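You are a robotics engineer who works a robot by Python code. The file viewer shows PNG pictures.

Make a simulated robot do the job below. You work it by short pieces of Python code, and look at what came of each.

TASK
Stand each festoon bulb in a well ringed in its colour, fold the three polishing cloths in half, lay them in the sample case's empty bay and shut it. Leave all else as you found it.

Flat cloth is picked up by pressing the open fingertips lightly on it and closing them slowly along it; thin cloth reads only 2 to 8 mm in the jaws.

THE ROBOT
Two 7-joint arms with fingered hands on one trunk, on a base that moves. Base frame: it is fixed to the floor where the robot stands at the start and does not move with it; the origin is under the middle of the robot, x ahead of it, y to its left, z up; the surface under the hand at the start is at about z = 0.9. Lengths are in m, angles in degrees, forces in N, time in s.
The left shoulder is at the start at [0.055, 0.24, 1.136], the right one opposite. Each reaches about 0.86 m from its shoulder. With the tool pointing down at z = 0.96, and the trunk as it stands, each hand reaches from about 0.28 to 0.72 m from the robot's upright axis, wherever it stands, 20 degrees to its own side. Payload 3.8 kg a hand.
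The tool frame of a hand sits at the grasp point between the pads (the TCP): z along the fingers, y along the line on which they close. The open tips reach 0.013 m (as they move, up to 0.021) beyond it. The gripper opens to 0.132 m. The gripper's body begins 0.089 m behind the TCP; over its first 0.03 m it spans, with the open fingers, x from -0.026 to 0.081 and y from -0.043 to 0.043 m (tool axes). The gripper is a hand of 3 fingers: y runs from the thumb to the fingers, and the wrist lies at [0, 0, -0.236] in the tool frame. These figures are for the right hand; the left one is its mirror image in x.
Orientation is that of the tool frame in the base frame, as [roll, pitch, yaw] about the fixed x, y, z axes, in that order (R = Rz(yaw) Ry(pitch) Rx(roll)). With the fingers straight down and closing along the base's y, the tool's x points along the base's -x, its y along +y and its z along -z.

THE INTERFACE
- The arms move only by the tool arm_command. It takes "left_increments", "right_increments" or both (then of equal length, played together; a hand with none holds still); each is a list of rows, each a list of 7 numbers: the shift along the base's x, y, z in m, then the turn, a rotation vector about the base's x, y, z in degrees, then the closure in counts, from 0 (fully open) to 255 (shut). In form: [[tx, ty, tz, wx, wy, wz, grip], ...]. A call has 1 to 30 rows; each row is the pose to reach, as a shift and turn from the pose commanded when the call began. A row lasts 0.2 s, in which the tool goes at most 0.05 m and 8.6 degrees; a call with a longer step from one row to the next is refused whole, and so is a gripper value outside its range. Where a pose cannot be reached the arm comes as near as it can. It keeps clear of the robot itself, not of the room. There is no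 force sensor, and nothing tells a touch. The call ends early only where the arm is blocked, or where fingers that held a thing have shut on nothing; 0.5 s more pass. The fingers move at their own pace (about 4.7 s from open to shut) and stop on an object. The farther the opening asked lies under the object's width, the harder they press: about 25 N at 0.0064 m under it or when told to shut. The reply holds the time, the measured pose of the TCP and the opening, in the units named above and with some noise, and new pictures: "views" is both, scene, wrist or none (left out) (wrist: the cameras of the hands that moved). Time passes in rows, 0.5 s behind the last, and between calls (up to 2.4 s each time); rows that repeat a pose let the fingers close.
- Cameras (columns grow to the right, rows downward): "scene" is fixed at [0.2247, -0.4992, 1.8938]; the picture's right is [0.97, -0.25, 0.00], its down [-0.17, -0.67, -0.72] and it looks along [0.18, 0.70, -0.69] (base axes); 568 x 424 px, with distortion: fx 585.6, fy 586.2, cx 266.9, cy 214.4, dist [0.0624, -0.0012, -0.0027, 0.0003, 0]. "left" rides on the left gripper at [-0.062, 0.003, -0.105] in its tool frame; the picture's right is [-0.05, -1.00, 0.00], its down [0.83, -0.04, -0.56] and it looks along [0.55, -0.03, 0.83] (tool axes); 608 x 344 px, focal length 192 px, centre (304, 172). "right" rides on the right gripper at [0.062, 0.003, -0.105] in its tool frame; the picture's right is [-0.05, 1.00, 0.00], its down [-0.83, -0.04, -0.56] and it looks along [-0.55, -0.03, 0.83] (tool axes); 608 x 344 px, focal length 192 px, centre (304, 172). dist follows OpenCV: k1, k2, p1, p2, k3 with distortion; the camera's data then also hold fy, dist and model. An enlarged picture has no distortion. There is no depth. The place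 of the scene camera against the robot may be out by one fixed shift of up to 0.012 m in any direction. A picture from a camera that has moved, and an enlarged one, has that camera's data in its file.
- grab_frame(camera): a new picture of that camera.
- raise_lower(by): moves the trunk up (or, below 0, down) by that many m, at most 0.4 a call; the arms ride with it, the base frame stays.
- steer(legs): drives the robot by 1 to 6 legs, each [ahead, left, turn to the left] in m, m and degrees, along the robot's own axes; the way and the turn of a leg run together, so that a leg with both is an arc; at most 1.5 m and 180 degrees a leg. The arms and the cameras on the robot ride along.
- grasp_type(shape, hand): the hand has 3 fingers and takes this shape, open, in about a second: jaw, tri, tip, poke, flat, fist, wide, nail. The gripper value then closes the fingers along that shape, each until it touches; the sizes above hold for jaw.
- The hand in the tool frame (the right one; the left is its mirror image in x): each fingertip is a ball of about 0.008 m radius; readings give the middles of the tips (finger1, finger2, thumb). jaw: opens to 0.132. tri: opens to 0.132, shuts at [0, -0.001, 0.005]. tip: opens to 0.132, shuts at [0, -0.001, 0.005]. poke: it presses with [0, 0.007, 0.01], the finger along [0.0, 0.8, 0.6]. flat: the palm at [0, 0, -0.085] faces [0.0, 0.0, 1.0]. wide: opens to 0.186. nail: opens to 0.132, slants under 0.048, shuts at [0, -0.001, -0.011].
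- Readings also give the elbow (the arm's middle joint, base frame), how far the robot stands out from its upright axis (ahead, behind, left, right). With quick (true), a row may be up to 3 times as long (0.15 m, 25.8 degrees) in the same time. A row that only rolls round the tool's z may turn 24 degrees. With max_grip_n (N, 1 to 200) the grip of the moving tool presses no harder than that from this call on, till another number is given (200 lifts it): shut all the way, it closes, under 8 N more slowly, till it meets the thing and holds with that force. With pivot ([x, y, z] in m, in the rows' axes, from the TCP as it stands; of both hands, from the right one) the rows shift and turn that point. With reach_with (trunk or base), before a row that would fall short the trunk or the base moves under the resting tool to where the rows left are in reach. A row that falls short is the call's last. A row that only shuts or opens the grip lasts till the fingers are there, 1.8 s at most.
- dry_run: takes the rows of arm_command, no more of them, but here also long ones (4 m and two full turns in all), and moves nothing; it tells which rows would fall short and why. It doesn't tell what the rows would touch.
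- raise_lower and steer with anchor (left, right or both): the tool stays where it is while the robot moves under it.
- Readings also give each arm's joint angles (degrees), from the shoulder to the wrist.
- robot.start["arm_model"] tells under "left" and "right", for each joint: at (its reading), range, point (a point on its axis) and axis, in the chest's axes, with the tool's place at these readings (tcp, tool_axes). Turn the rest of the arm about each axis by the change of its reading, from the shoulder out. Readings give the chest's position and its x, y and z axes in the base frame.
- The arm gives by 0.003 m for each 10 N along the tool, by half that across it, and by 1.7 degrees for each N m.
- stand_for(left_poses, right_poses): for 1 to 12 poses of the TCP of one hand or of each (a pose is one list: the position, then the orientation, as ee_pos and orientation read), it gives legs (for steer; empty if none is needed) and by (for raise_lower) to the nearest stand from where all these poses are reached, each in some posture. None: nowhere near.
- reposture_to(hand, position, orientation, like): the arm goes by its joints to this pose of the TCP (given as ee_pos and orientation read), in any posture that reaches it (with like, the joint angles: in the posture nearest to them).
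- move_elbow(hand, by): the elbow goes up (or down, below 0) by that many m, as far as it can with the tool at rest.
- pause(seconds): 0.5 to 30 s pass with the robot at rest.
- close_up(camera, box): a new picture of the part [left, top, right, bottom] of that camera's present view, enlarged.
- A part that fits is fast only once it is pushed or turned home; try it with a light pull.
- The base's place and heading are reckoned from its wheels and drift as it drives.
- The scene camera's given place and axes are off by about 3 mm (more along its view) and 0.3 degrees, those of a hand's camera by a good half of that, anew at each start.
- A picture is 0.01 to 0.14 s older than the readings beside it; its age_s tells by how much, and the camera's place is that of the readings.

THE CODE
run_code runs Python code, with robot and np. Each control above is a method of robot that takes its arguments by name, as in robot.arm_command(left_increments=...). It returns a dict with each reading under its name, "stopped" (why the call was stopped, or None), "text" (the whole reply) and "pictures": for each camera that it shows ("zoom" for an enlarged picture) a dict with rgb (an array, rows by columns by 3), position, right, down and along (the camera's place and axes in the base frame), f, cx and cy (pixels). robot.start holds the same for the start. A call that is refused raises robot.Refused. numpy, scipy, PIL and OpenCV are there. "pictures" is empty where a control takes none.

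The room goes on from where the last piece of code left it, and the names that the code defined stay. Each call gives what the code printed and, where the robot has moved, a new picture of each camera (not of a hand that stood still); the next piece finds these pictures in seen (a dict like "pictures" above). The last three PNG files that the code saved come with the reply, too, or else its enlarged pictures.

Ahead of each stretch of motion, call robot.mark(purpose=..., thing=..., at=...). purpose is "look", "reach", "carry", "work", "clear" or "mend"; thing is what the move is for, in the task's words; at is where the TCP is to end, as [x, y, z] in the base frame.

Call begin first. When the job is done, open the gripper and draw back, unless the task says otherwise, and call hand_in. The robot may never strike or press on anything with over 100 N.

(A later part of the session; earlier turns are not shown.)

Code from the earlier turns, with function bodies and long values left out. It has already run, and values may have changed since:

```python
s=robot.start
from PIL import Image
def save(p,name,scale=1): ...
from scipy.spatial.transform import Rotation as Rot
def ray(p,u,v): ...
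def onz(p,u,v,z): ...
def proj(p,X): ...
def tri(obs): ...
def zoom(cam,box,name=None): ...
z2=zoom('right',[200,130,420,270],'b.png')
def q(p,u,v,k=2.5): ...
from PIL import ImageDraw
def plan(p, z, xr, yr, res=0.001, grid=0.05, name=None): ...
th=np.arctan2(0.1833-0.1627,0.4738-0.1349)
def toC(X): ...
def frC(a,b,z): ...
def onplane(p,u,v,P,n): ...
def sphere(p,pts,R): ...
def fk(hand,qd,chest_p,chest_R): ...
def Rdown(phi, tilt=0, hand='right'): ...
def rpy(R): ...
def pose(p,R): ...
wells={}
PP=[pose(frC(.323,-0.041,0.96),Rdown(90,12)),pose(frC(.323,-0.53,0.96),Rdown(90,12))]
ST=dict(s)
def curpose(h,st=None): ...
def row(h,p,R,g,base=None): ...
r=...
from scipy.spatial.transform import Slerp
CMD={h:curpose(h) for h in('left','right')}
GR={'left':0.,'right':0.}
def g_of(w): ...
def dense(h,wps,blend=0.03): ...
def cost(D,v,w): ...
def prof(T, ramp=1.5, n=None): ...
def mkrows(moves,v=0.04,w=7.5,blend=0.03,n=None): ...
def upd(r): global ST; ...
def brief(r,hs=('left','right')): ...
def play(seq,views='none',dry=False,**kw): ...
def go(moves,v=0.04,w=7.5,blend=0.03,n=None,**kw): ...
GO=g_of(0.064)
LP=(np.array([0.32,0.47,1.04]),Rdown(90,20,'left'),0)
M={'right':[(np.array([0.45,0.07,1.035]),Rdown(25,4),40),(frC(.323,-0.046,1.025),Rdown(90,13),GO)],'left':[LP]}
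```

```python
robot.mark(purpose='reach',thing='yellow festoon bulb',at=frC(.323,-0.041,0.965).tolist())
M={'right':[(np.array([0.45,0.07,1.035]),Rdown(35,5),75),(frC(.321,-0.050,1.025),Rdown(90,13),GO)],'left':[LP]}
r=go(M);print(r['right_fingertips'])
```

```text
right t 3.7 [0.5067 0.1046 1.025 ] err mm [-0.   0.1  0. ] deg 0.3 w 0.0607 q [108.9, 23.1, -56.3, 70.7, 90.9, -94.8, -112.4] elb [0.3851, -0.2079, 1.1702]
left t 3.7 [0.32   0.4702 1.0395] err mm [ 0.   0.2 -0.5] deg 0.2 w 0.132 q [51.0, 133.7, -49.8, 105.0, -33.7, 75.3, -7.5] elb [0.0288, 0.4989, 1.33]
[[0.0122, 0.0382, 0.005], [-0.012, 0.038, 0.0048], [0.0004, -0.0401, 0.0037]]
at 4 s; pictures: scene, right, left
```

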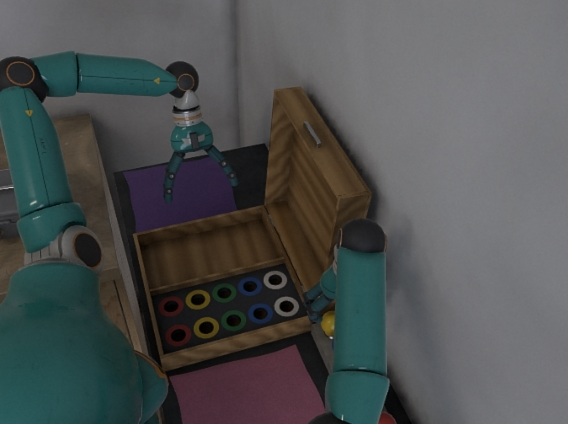

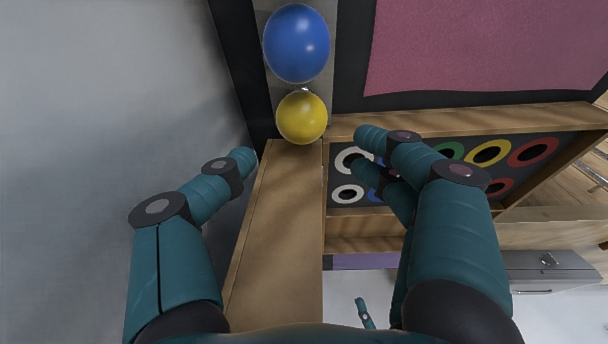

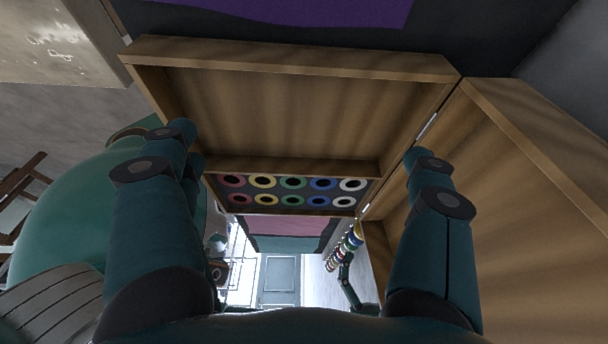

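```python
zr=zoom('right',[170,0,440,153])
zl=zoom('left',[205,135,385,237])
zk=zoom('left',[300,210,410,290])
zs=zoom('scene',[150,245,350,355])
save(zr,'a.png',2);save(zl,'b.png',2);save(zk,'c.png',2)
```

```text
at 4 s; pictures: a.png, b.png, c.png
```

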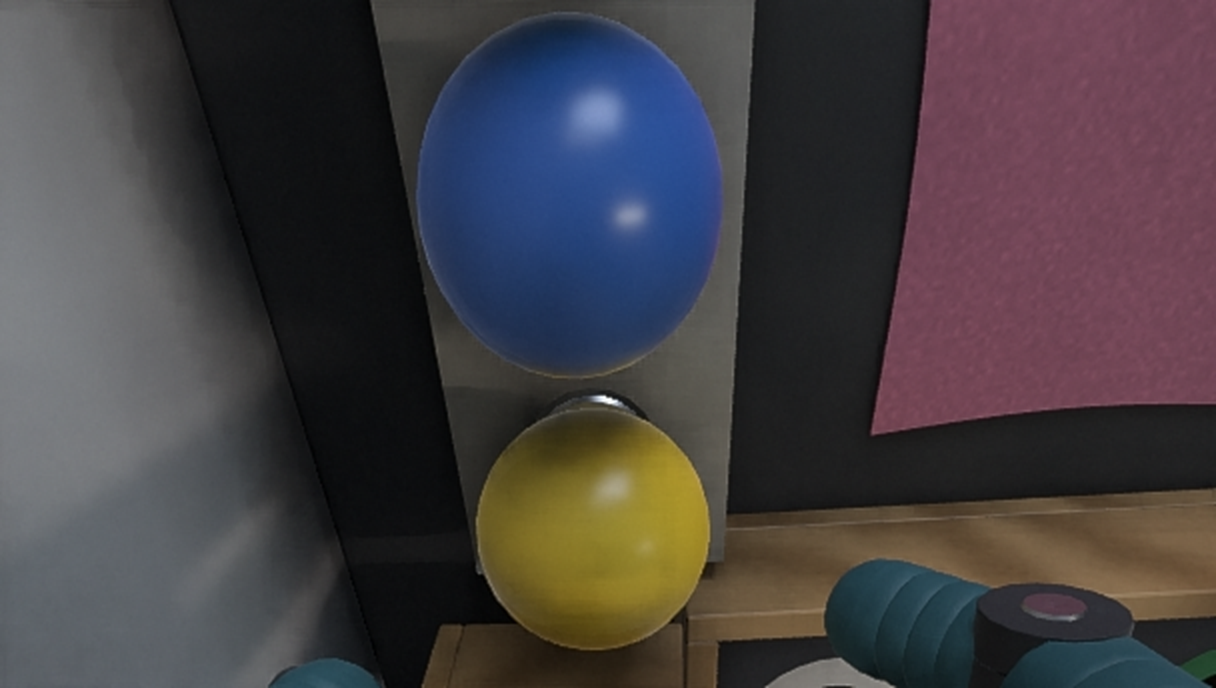

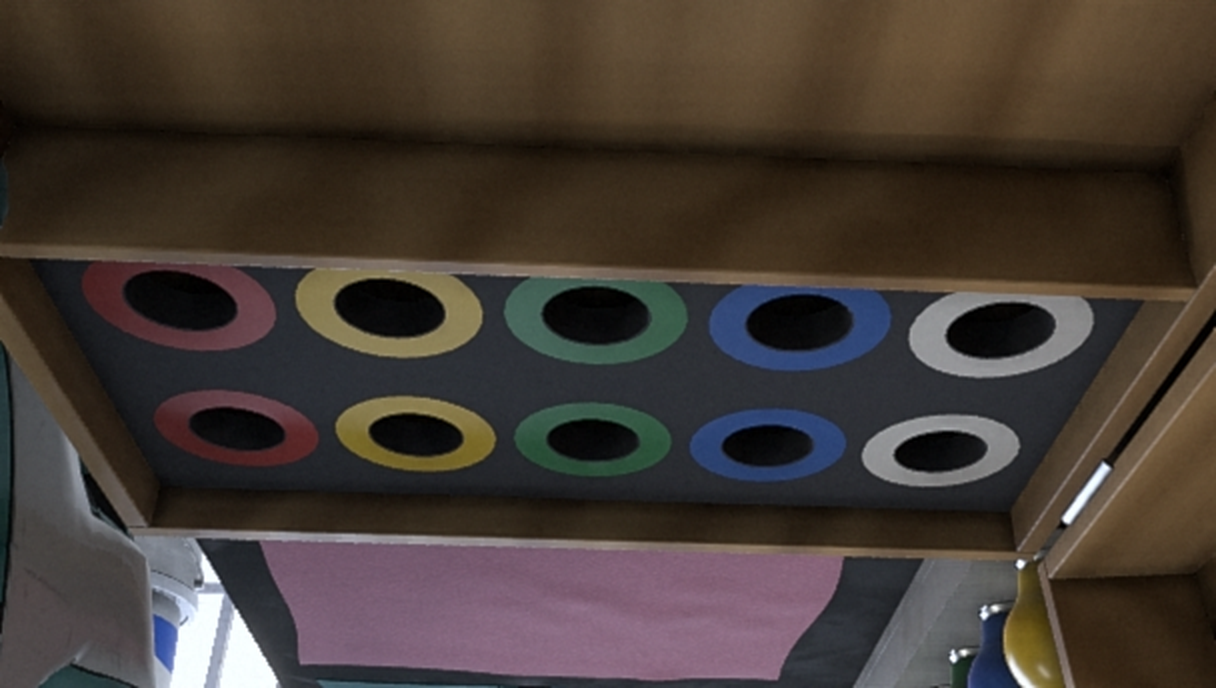

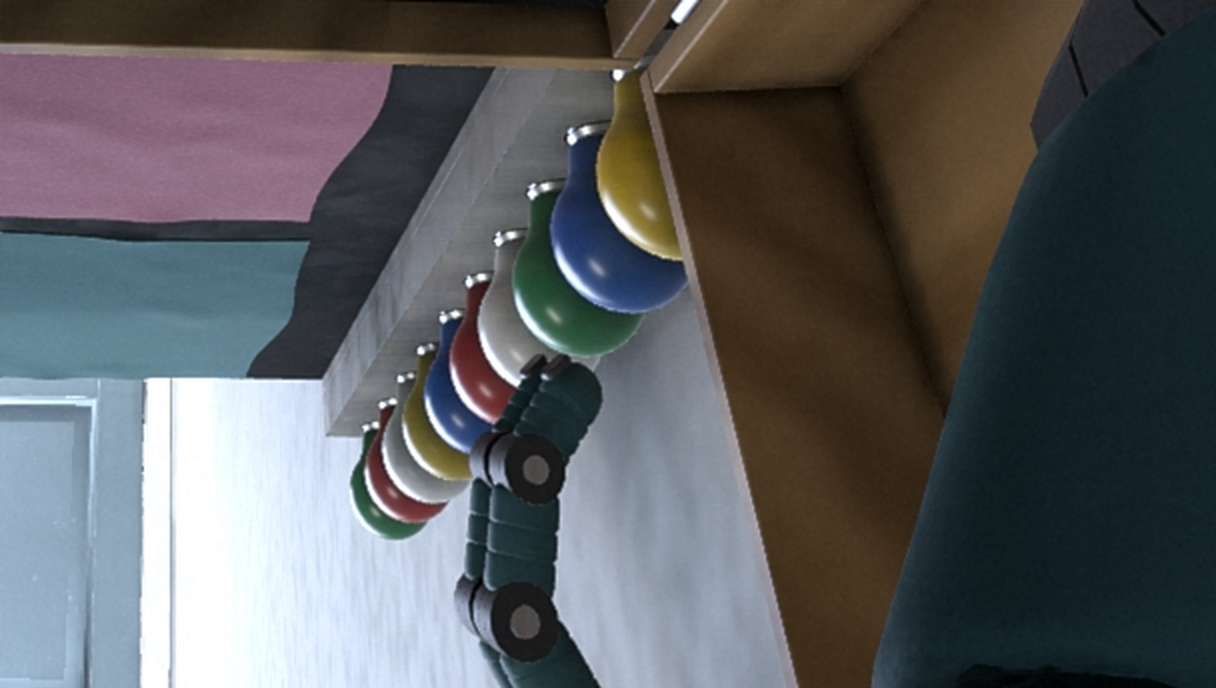

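```python
from scipy.optimize import least_squares
from scipy.ndimage import map_coordinates,gaussian_filter
def rays(p,uv):
    uv=np.asarray(uv,float)
    if p.get('dist') is not None: return np.array([ray(p,*x)[1] for x in uv])
    d=np.outer((uv[:,0]-p['cx'])/p['f'],p['right'])+np.outer((uv[:,1]-p['cy'])/p.get('fy',p['f']),p['down'])+np.asarray(p['along'])
    return d/np.linalg.norm(d,axis=1)[:,None]
def sph_outline(p,X,R,n=90):
    o=np.asarray(p['position']);d=X-o;L=np.linalg.norm(d);a=d/L
    u=np.cross(a,p['right']);u/=np.linalg.norm(u);v=np.cross(a,u);t=np.linspace(0,2*np.pi,n,endpoint=False)
    return proj(p,o+a*(L-R*R/L)+R*np.sqrt(1-R*R/L/L)*(np.outer(np.cos(t),u)+np.outer(np.sin(t),v)))
def circ(p,X,R,n=90):
    t=np.linspace(0,2*np.pi,n,endpoint=False);return proj(p,X+R*np.stack([np.cos(t),np.sin(t),0*t],1))
def edges(p,uv,rng,thr=2.5):
    if '_s' not in p: p['_s']=gaussian_filter(np.sqrt(np.asarray(p['rgb'],float)/255)*255,(0.8,0.8,0))
    im=p['_s'];T=np.roll(uv,-1,0)-np.roll(uv,1,0);N=np.stack([T[:,1],-T[:,0]],1);N/=np.linalg.norm(N,axis=1)[:,None]
    ts=np.arange(-rng,rng+.01,.25);out=[]
    for c,nn in zip(uv,N):
        if not(3<c[0]<im.shape[1]-4 and 3<c[1]<im.shape[0]-4): continue
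        Q=c+ts[:,None]*nn;pr=np.stack([map_coordinates(im[...,k],[Q[:,1],Q[:,0]],order=1,mode='nearest') for k in range(3)],1)
        g=np.linalg.norm(pr[4:]-pr[:-4],axis=1);i=g.argmax()
        if g[i]>thr and 0<i<len(g)-1: out.append(Q[i+2])
    return np.array(out)
def sres(p,E,X,R):
    D=rays(p,E);d=X-p['position'];return np.linalg.norm(np.cross(D,d),axis=1)-R
def fit_sph(p,X,R=0.0225,rngs=(14,7,3),z=None):
    X=np.array(X,float)
    for rg in rngs:
        E=edges(p,sph_outline(p,X,R),rg)
        f=(lambda x:sres(p,E,x,R)) if z is None else (lambda x:np.r_[sres(p,E,x,R),30*(x[2]-z)])
        X=least_squares(f,X,loss='cauchy',f_scale=0.00025 if rg<5 else 0.0006,x_scale=0.001).x
    e=np.abs(sres(p,E,X,R));return X,E[e<0.0004],(int((e<0.0004).sum()),len(e))
def cres(p,E,X,R):
    D=rays(p,E);o=np.asarray(p['position']);Q=o+D*((X[2]-o[2])/D[:,2])[:,None];return np.linalg.norm(Q[:,:2]-X[:2],axis=1)-R
def fit_circ(p,X,R,rngs=(8,4,2),freeR=True):
    x=np.r_[X[:2],R];z=X[2]
    for rg in rngs:
        E=edges(p,circ(p,np.r_[x[:2],z],x[2]),rg)
        x=least_squares(lambda y:np.r_[cres(p,E,np.r_[y[:2],z],y[2]),(0 if freeR else 30)*(y[2]-R)],x,loss='cauchy',f_scale=0.0005,x_scale=0.001).x
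    e=np.abs(cres(p,E,np.r_[x[:2],z],x[2]));return np.r_[x[:2],z],x[2],E[e<0.0006],(int((e<0.0006).sum()),len(e))
def draw(p,curves=(),pts=(),name='a.png',k=2,gam=0.8):
    I=Image.fromarray((255*(np.asarray(p['rgb'])/255.)**gam).astype(np.uint8));I=I.resize((int(I.width*k),int(I.height*k)),Image.LANCZOS);d=ImageDraw.Draw(I)
    for c in curves:
        for u,v in c: d.point([((u+.5)*k-.5,(v+.5)*k-.5)],fill=(0,255,255))
    for c in pts:
        for u,v in np.atleast_2d(c): u=(u+.5)*k-.5;v=(v+.5)*k-.5;d.ellipse([u-1.5,v-1.5,u+1.5,v+1.5],fill=(255,0,255))
    if name:I.save(name)
    return I
cv=[]
for nm,X0 in(('y',[0.5088,0.114,0.9613]),('b',[0.5118,0.0596,0.962])):
    X1,E1,n1=fit_sph(z2,X0);X2,E2,n2=fit_sph(zr,X0);cv.append(sph_outline(zr,X2,.0225))
    o=least_squares(lambda x:np.r_[sres(z2,E1,x[:3],x[3]),sres(zr,E2,x[:3],x[3])],np.r_[X1,.0225],x_scale=.001)
    print(nm,X1.round(4),n1,X2.round(4),n2,'joint',o.x.round(4),np.std(o.fun).round(5))
draw(zr,cv)
cv=[];cs=[]
for k,W in wells.items():
    a=fit_circ(zs,W,0.026,(5,3,2));b=fit_circ(zl,W,0.015);c=fit_circ(zl,b[0],0.026,(3,2));cv+=[circ(zl,b[0],b[1]),circ(zl,c[0],c[1])];cs.append(circ(zs,a[0],a[1]))
    print(k,'scene',a[0].round(4),round(a[1],4),a[3],'left',b[0].round(4),round(b[1],4),b[3],round(c[1],4))
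draw(zl,cv,name='b.png');draw(zs,cs,name='c.png');
```

```text
y [0.5068 0.1131 0.963 ] (85, 88) [0.509  0.1116 0.9634] (78, 83) joint [0.5091 0.1136 0.9607 0.0229] 0.0002
b [0.5105 0.0595 0.9631] (76, 88) [0.5125 0.0581 0.9627] (75, 80) joint [0.5126 0.059  0.9609 0.0228] 0.00031
redR scene [0.2219 0.1875 0.923 ] 0.0251 (90, 90) left [0.2217 0.1865 0.923 ] 0.0162 (29, 42) 0.0257
redL scene [0.2175 0.2608 0.923 ] 0.0251 (90, 90) left [0.2163 0.2585 0.923 ] 0.0174 (31, 41) 0.0264
yellowR scene [0.278  0.1909 0.923 ] 0.0251 (90, 90) left [0.2762 0.1932 0.923 ] 0.0179 (28, 40) 0.0267
yellowL scene [0.2736 0.2643 0.923 ] 0.0252 (90, 90) left [0.2742 0.2632 0.923 ] 0.0157 (28, 40) 0.0257
greenR scene [0.3341 0.1943 0.923 ] 0.0251 (90, 90) left [0.3321 0.1948 0.923 ] 0.0167 (30, 50) 0.0261
greenL scene [0.3298 0.2677 0.923 ] 0.0251 (90, 90) left [0.3279 0.2697 0.923 ] 0.0178 (39, 52) 0.0257
blueR scene [0.3903 0.1978 0.923 ] 0.0251 (90, 90) left [0.3885 0.2023 0.923 ] 0.0159 (27, 41) 0.0262
blueL scene [0.3859 0.2711 0.923 ] 0.0251 (90, 90) left [0.3857 0.2723 0.923 ] 0.015 (31, 40) 0.0257
whiteR scene [0.4465 0.2012 0.923 ] 0.0252 (90, 90) left [0.4421 0.2055 0.923 ] 0.0167 (26, 43) 0.0261
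whiteL scene [0.4422 0.2745 0.923 ] 0.0252 (90, 90) left [0.4406 0.2765 0.923 ] 0.0147 (28, 38) 0.0257
at 4 s; pictures: a.png, b.png, c.png
```

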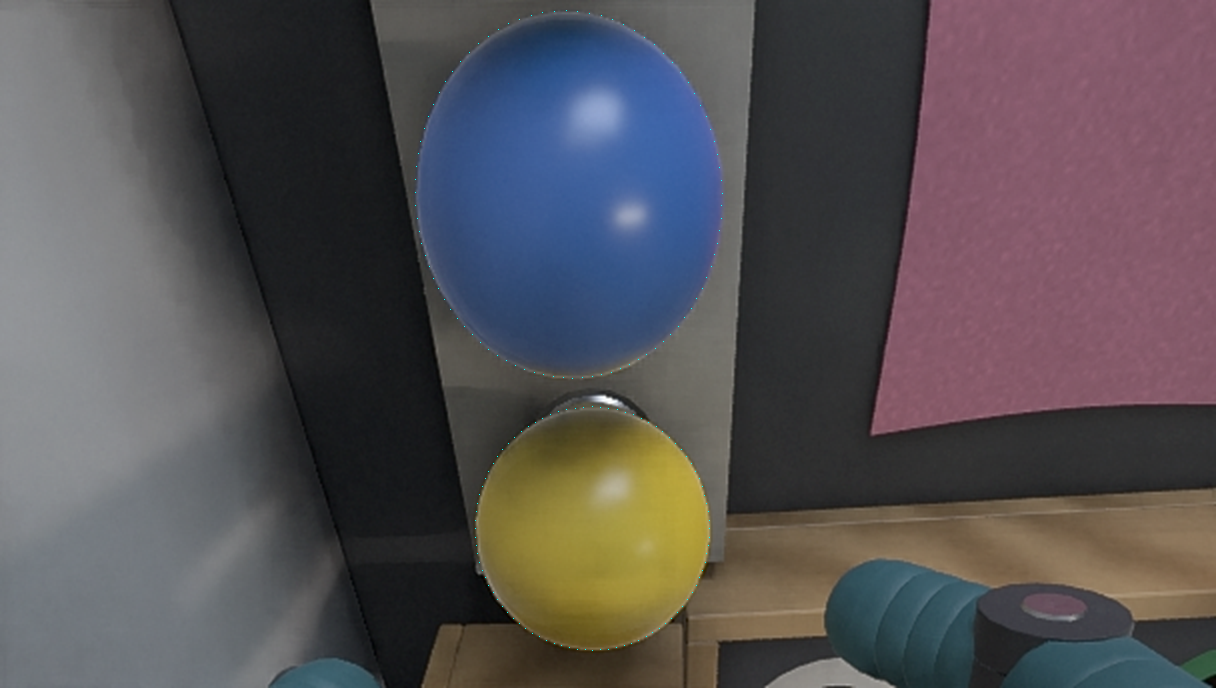

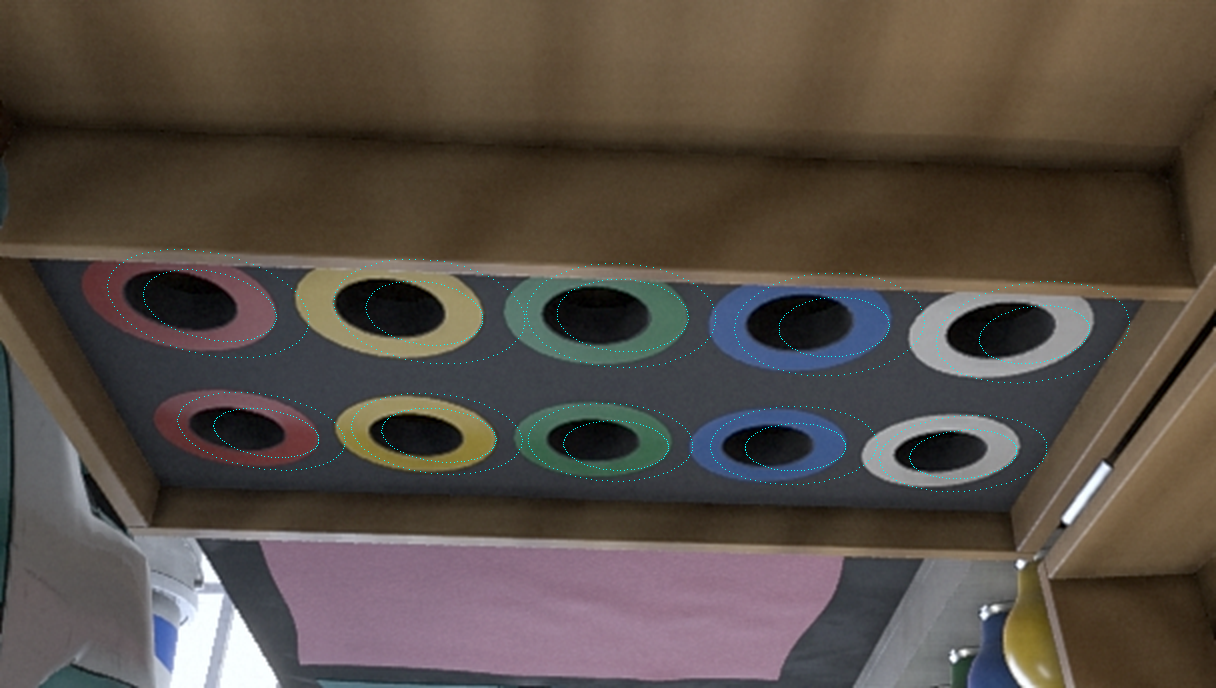

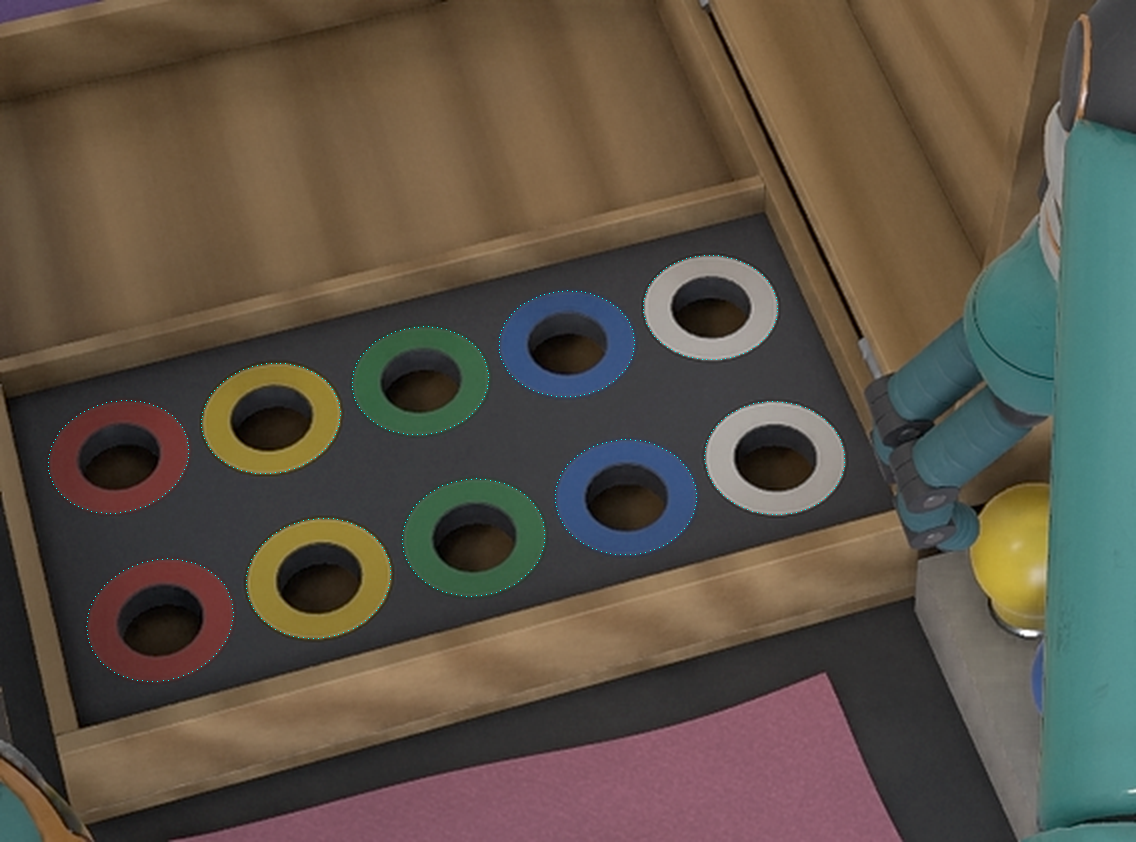

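```python
for k,W in list(wells.items()): wells[k]=fit_circ(zs,W,0.0251,(3,2))[0]
print('hole r',[round(fit_circ(zs,W,0.0148,(3,2))[1],4) for W in wells.values()])
Rg=Rdown(90,13);B=np.array([0.509,0.1122,0.9622])
Pg=B-0.003*Rg[:,2]
robot.mark(purpose='reach',thing='yellow festoon bulb',at=Pg.tolist())
seq=mkrows({'right':[(Pg+[0,0,0.03],Rg,GO),(Pg,Rg,GO)]},v=0.016)
seq['right']+=[(Pg,Rg,GO),(Pg,Rg,255)]
r=play(seq,max_grip_n=8);print(r['right_fingertips'])
zg=zoom('right',[214,80,394,182]);save(zg,'a.png',2)
zk=zoom('left',[300,205,410,275]);save(zk,'b.png',2)
```

```text
hole r [np.float64(0.0146), np.float64(0.0147), np.float64(0.0149), np.float64(0.0149), np.float64(0.0147), np.float64(0.0148), np.float64(0.0147), np.float64(0.0147), np.float64(0.0149), np.float64(0.0149)]
right t 7.0 [0.5092 0.1115 0.9651] err mm [ 0.2 -0.  -0. ] deg 0.2 w 0.0383 q [104.6, 21.9, -60.4, 71.5, 88.1, -89.1, -112.7] elb [0.3861, -0.208, 1.1399]
[[0.012, 0.0267, 0.005], [-0.0125, 0.0281, 0.0048], [0.0003, -0.0267, 0.0042]]
at 7 s; pictures: scene, right, a.png, b.png
```

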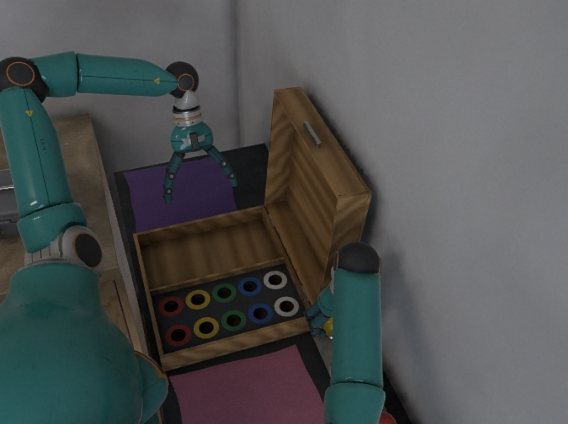

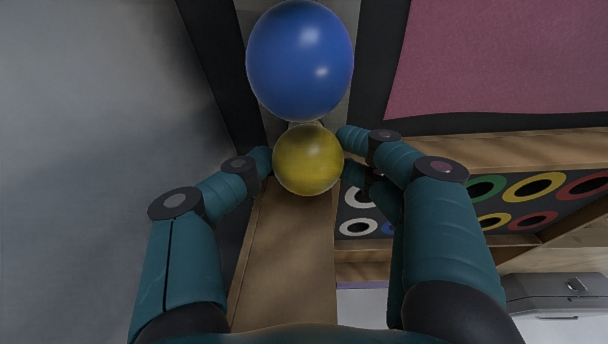

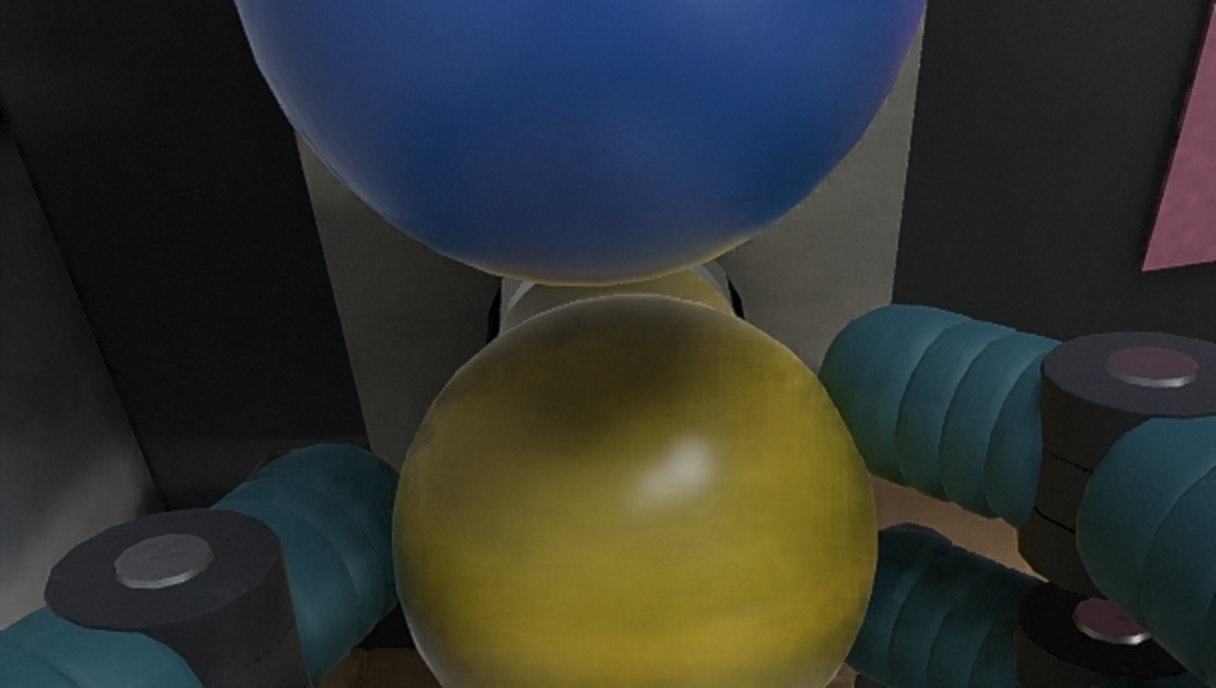

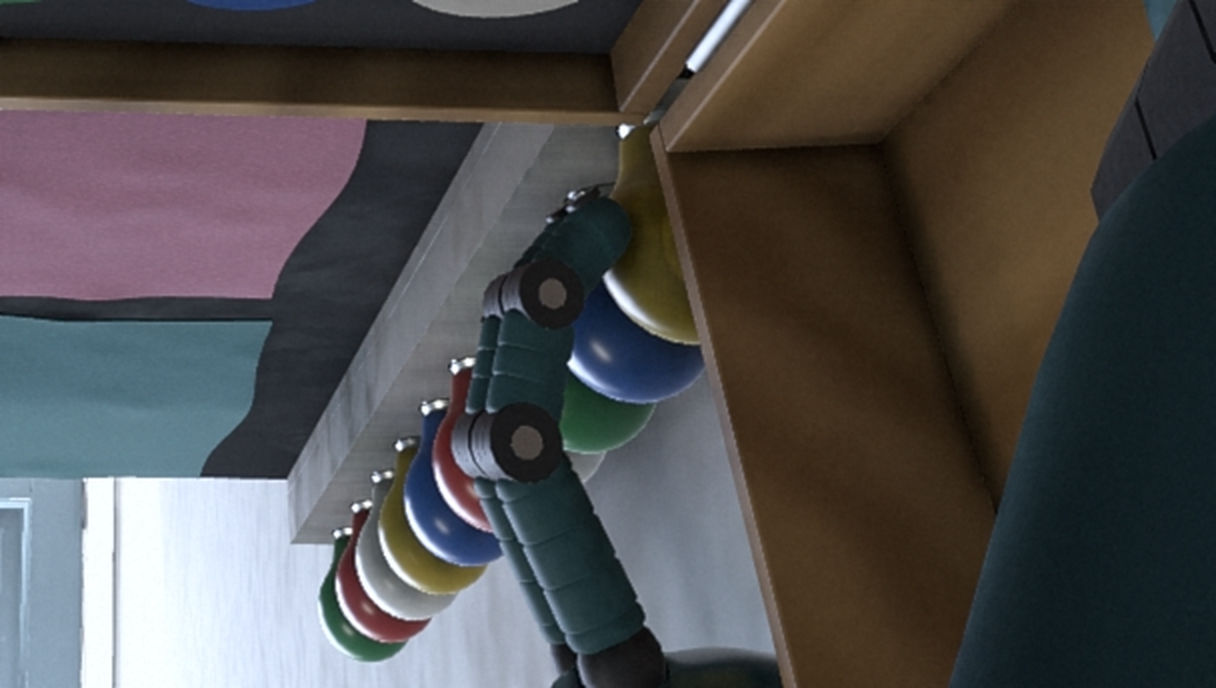

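```python
def totool(X,h='right'):
    p,R=CMD[h];return R.T@(np.asarray(X)-p)
zg=zoom('right',[184,60,424,215])
X,E,n=fit_sph(zg,B,rngs=(10,5,3));print(X.round(4),n,'tool',totool(X).round(4))
Xb,E,n=fit_sph(seen['right'],[0.5125,0.0581,0.9627],rngs=(6,3,2));print('blue',Xb.round(4),n)
p,R=CMD['right']
tips=[p+R@np.array(t) for t in ST['right_fingertips']]
draw(zg,[sph_outline(zg,X,.0225)]+[sph_outline(zg,t,.008,40) for t in tips],k=2.5);
print(totool(zg['position']),R.T@zg['along'])
```

```text
[0.5077 0.1118 0.9638] (86, 89) tool [-0.      0.0013  0.0014]
blue [0.5124 0.0578 0.9635] (67, 71)
[ 0.06181211  0.0024197  -0.10404834] [-0.55746941 -0.03013559  0.82966766]
at 7 s; pictures: a.png
```

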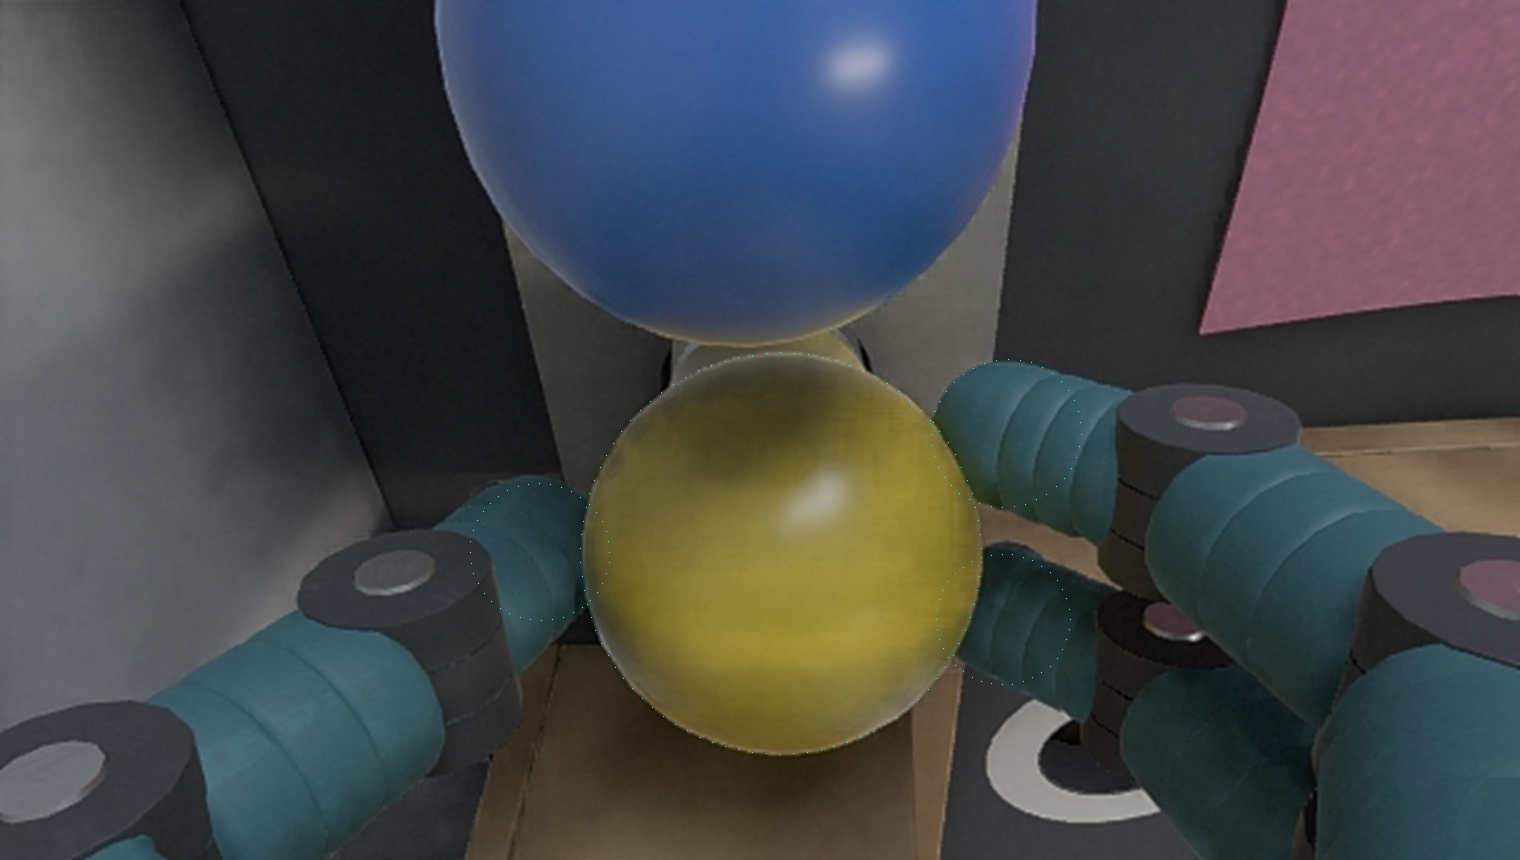

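```python
bt=totool(X)
Rw=Rdown(15,13);W=wells['yellowR']
Ph=np.r_[W[:2],1.003]-Rw@bt
robot.mark(purpose='carry',thing='yellow festoon bulb',at=(np.r_[W[:2],0.966]-Rw@bt).tolist())
p0=CMD['right'][0]
seq={'right':[(p0+[0,0,dz],Rg,255) for dz in(0.004,0.012,0.024)]}
sv=CMD['right'];CMD['right']=(p0+[0,0,.024],Rg)
s2=mkrows({'right':[(p0+[0,0,0.065],Rg),(p0+[-0.07,0.0,0.075],Rdown(70,13)),(Ph+[0.01,-0.005,0.035],Rw),(Ph,Rw)]});CMD['right']=sv
seq['right']+=s2['right']
play(seq,dry=True)
r=play(seq)
zg=zoom('right',[184,40,424,215]);save(zg,'a.png',2)
zl=zoom('left',[205,150,385,265]);save(zl,'b.png',2)
zs=zoom('scene',[150,245,350,355]);save(zs,'c.png',2)
```

```text
17 rows: every row is in reach
right fingertips at the last pose, as now bent (base frame): [[0.259, 0.212, 0.997], [0.281, 0.22, 1.002], [0.287, 0.164, 1.0]]
right t 10.7 [0.277  0.1894 1.0041] err mm [-1.1 -0.1 -0.2] deg 0.3 w 0.0372 q [123.2, 6.9, -67.0, 99.8, 88.4, -94.5, 10.6] elb [0.3511, -0.1001, 1.2169]
at 11 s; pictures: scene, right, a.png, b.png, c.png
```

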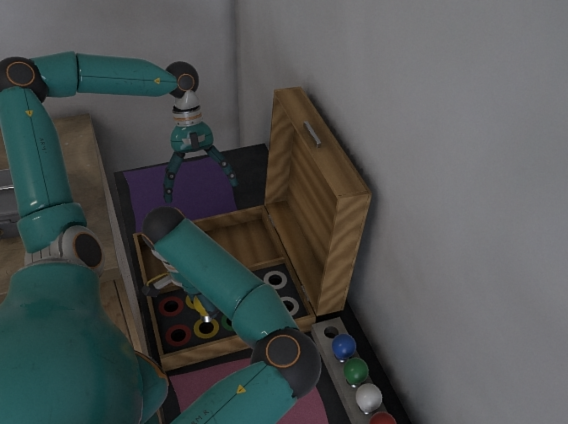

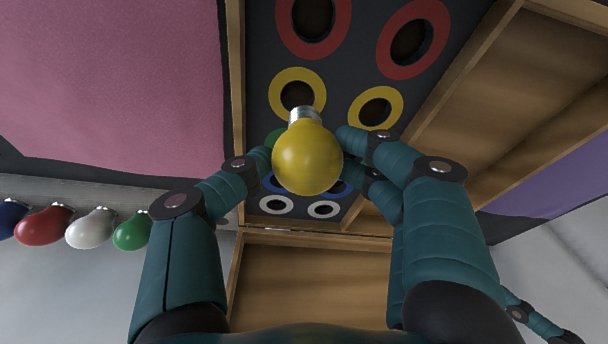

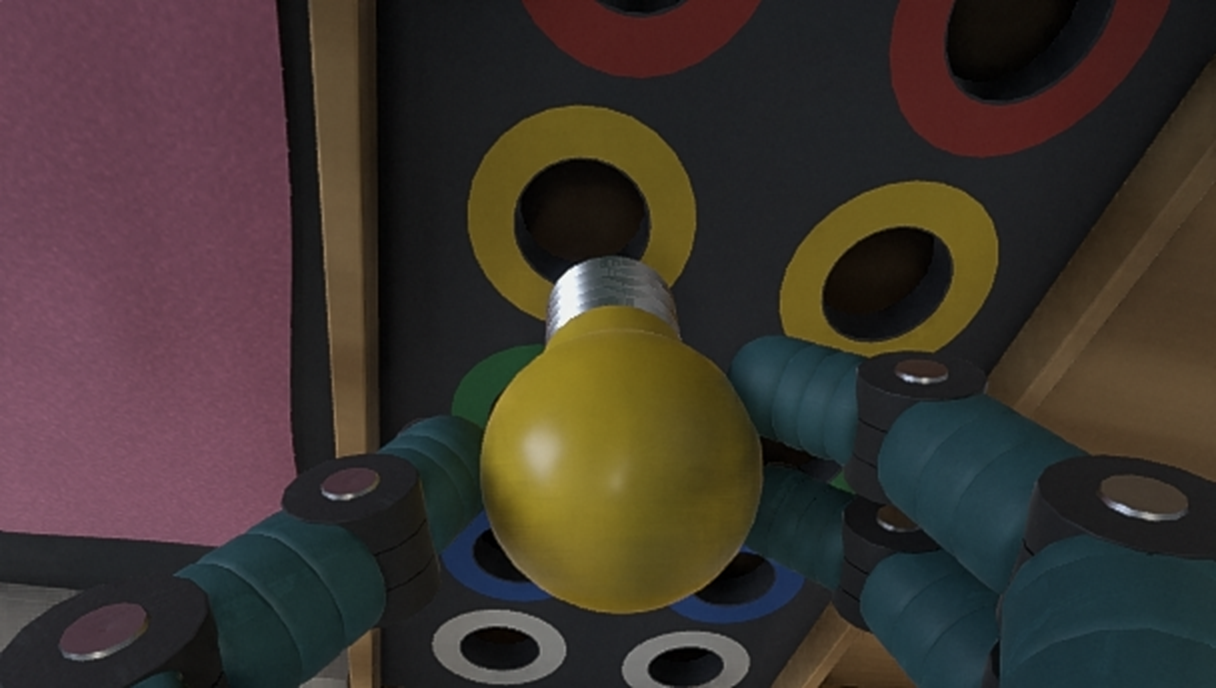

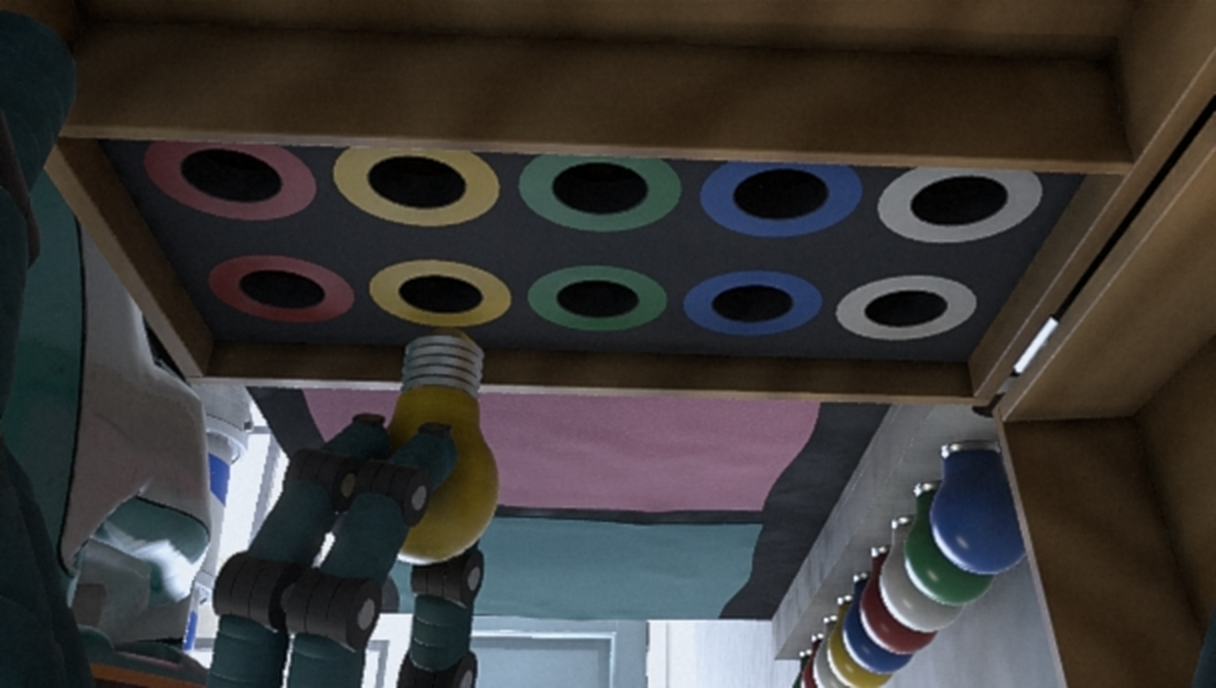

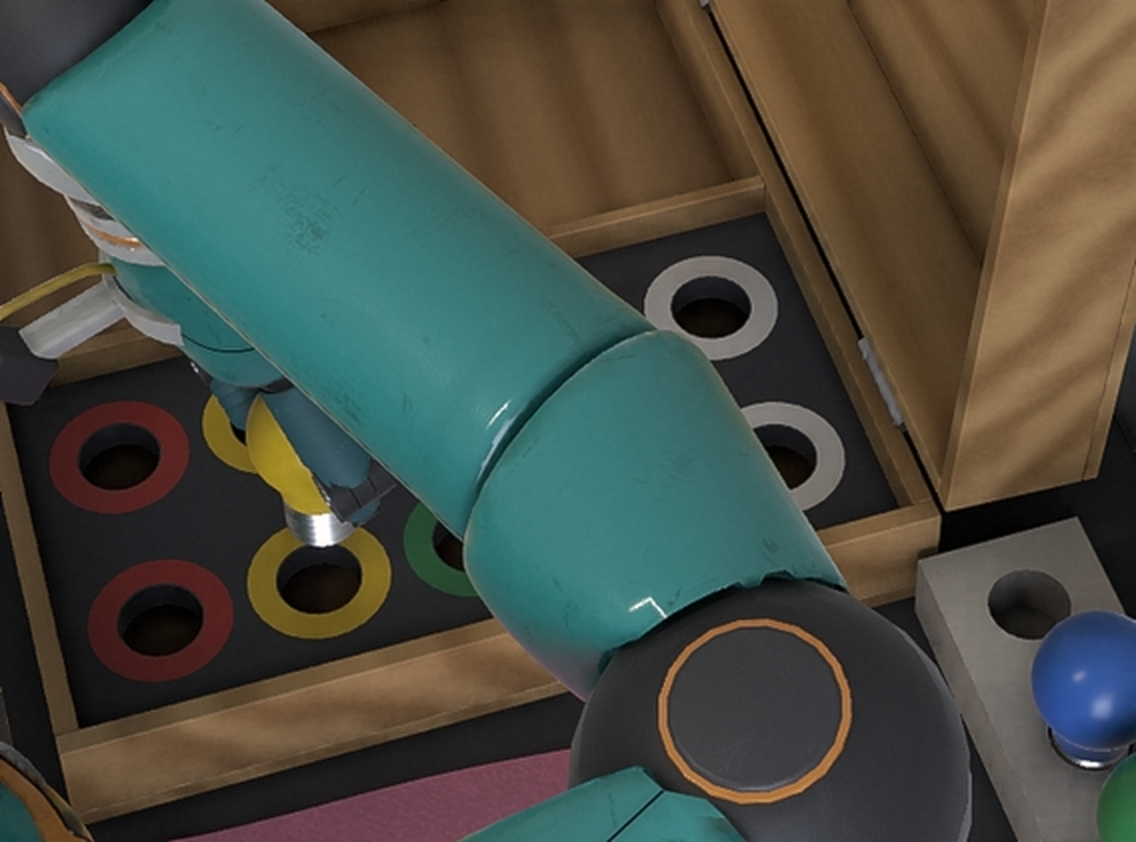

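```python
def moved(p,x):
    Rm=Rot.from_rotvec(x[3:6]).as_matrix();o=dict(p)
    o['position']=np.asarray(p['position'])+x[:3]
    for k in('right','down','along'): o[k]=Rm@np.asarray(p[k])
    return o
def register(p,keys=None,span=0.009):
    keys=keys or list(wells)
    edges(p,circ(p,wells['redR'],.02,8),1);im=p['_s']
    if '_g' not in p: p['_g']=gaussian_filter(np.minimum(np.sqrt((np.array(np.gradient(im,axis=(0,1)))**2).sum((0,3))),8),1.5)
    t=np.linspace(0,2*np.pi,40,endpoint=False);U=np.stack([np.cos(t),np.sin(t),0*t],1)
    P=np.concatenate([wells[k]+R_*U for k in keys for R_ in(.0148,.0251)])
    best=None
    for dx in np.arange(-span,span+1e-6,.0015):
        for dy in np.arange(-span,span+1e-6,.0015):
            for dz in(-.004,-.002,0,.002,.004):
                uv=proj(p,P-[dx,dy,dz]);sc_=map_coordinates(p['_g'],[uv[:,1],uv[:,0]],order=1,mode='constant').sum()
                if best is None or sc_>best[0]: best=(sc_,dx,dy,dz)
    x=np.r_[best[1:],0,0,0]
    for rg in(4,2.5,1.5):
        pp=moved(p,x);ob=[]
        for k in keys:
            for R_ in(.0148,.0251):
                E=edges(pp,circ(pp,wells[k],R_,60),rg,thr=6)
                if len(E)>8: ob.append((E,wells[k],R_))
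        def f(y):
            p2=moved(p,y);return np.r_[np.concatenate([cres(p2,E,W,R_) for E,W,R_ in ob]),y[3:]*0.02]
        o=least_squares(f,x,loss='cauchy',f_scale=0.0003,x_scale=[.001]*3+[.003]*3);x=o.x
    return moved(p,x),x,(int((np.abs(o.fun)<.0004).sum()),len(o.fun))
def rings(p): return [circ(p,W,R_,50) for W in wells.values() for R_ in(.0148,.0251)]
zgR,xr_,n=register(zg);print((xr_[:3]*1000).round(1),np.degrees(xr_[3:]).round(2),n)
zlR,xl_,n=register(zl);print((xl_[:3]*1000).round(1),np.degrees(xl_[3:]).round(2),n)
X1,E1,n=fit_sph(zgR,np.r_[W[:2],1.003]+xr_[:3],rngs=(10,5,3));print('globe right cam',X1.round(4),n,'rel well',((X1-W)*1000).round(1))
def cyl(p,X,ax,d,R_,n=60):
    u=np.cross(ax,[1,0,0]);u/=np.linalg.norm(u);v=np.cross(ax,u);t=np.linspace(0,2*np.pi,n,endpoint=False)
    return proj(p,X+ax*d+R_*(np.outer(np.cos(t),u)+np.outer(np.sin(t),v)))
dn=np.array([0,0,-1.])
def showb(p,X,ax=dn,name=None,k=2.5): return draw(p,rings(p)+[sph_outline(p,X,.0225),cyl(p,X,ax,0.038,.013),cyl(p,X,ax,0.055,.013)],name=name,k=k)
showb(zgR,X1,name='a.png');showb(zlR,X1,name='b.png');showb(zs,X1,name='c.png');
```

```text
[ 4.5  5.9 -7.5] [ 0.54 -0.23 -0.06] (526, 588)
[ 3.8  3.7 -0.8] [-0.53 -0.91  0.37] (764, 1128)
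globe right cam [0.2822 0.1985 0.9955] (84, 88) rel well [ 4.2  7.6 72.5]
at 11 s; pictures: a.png, b.png, c.png
```

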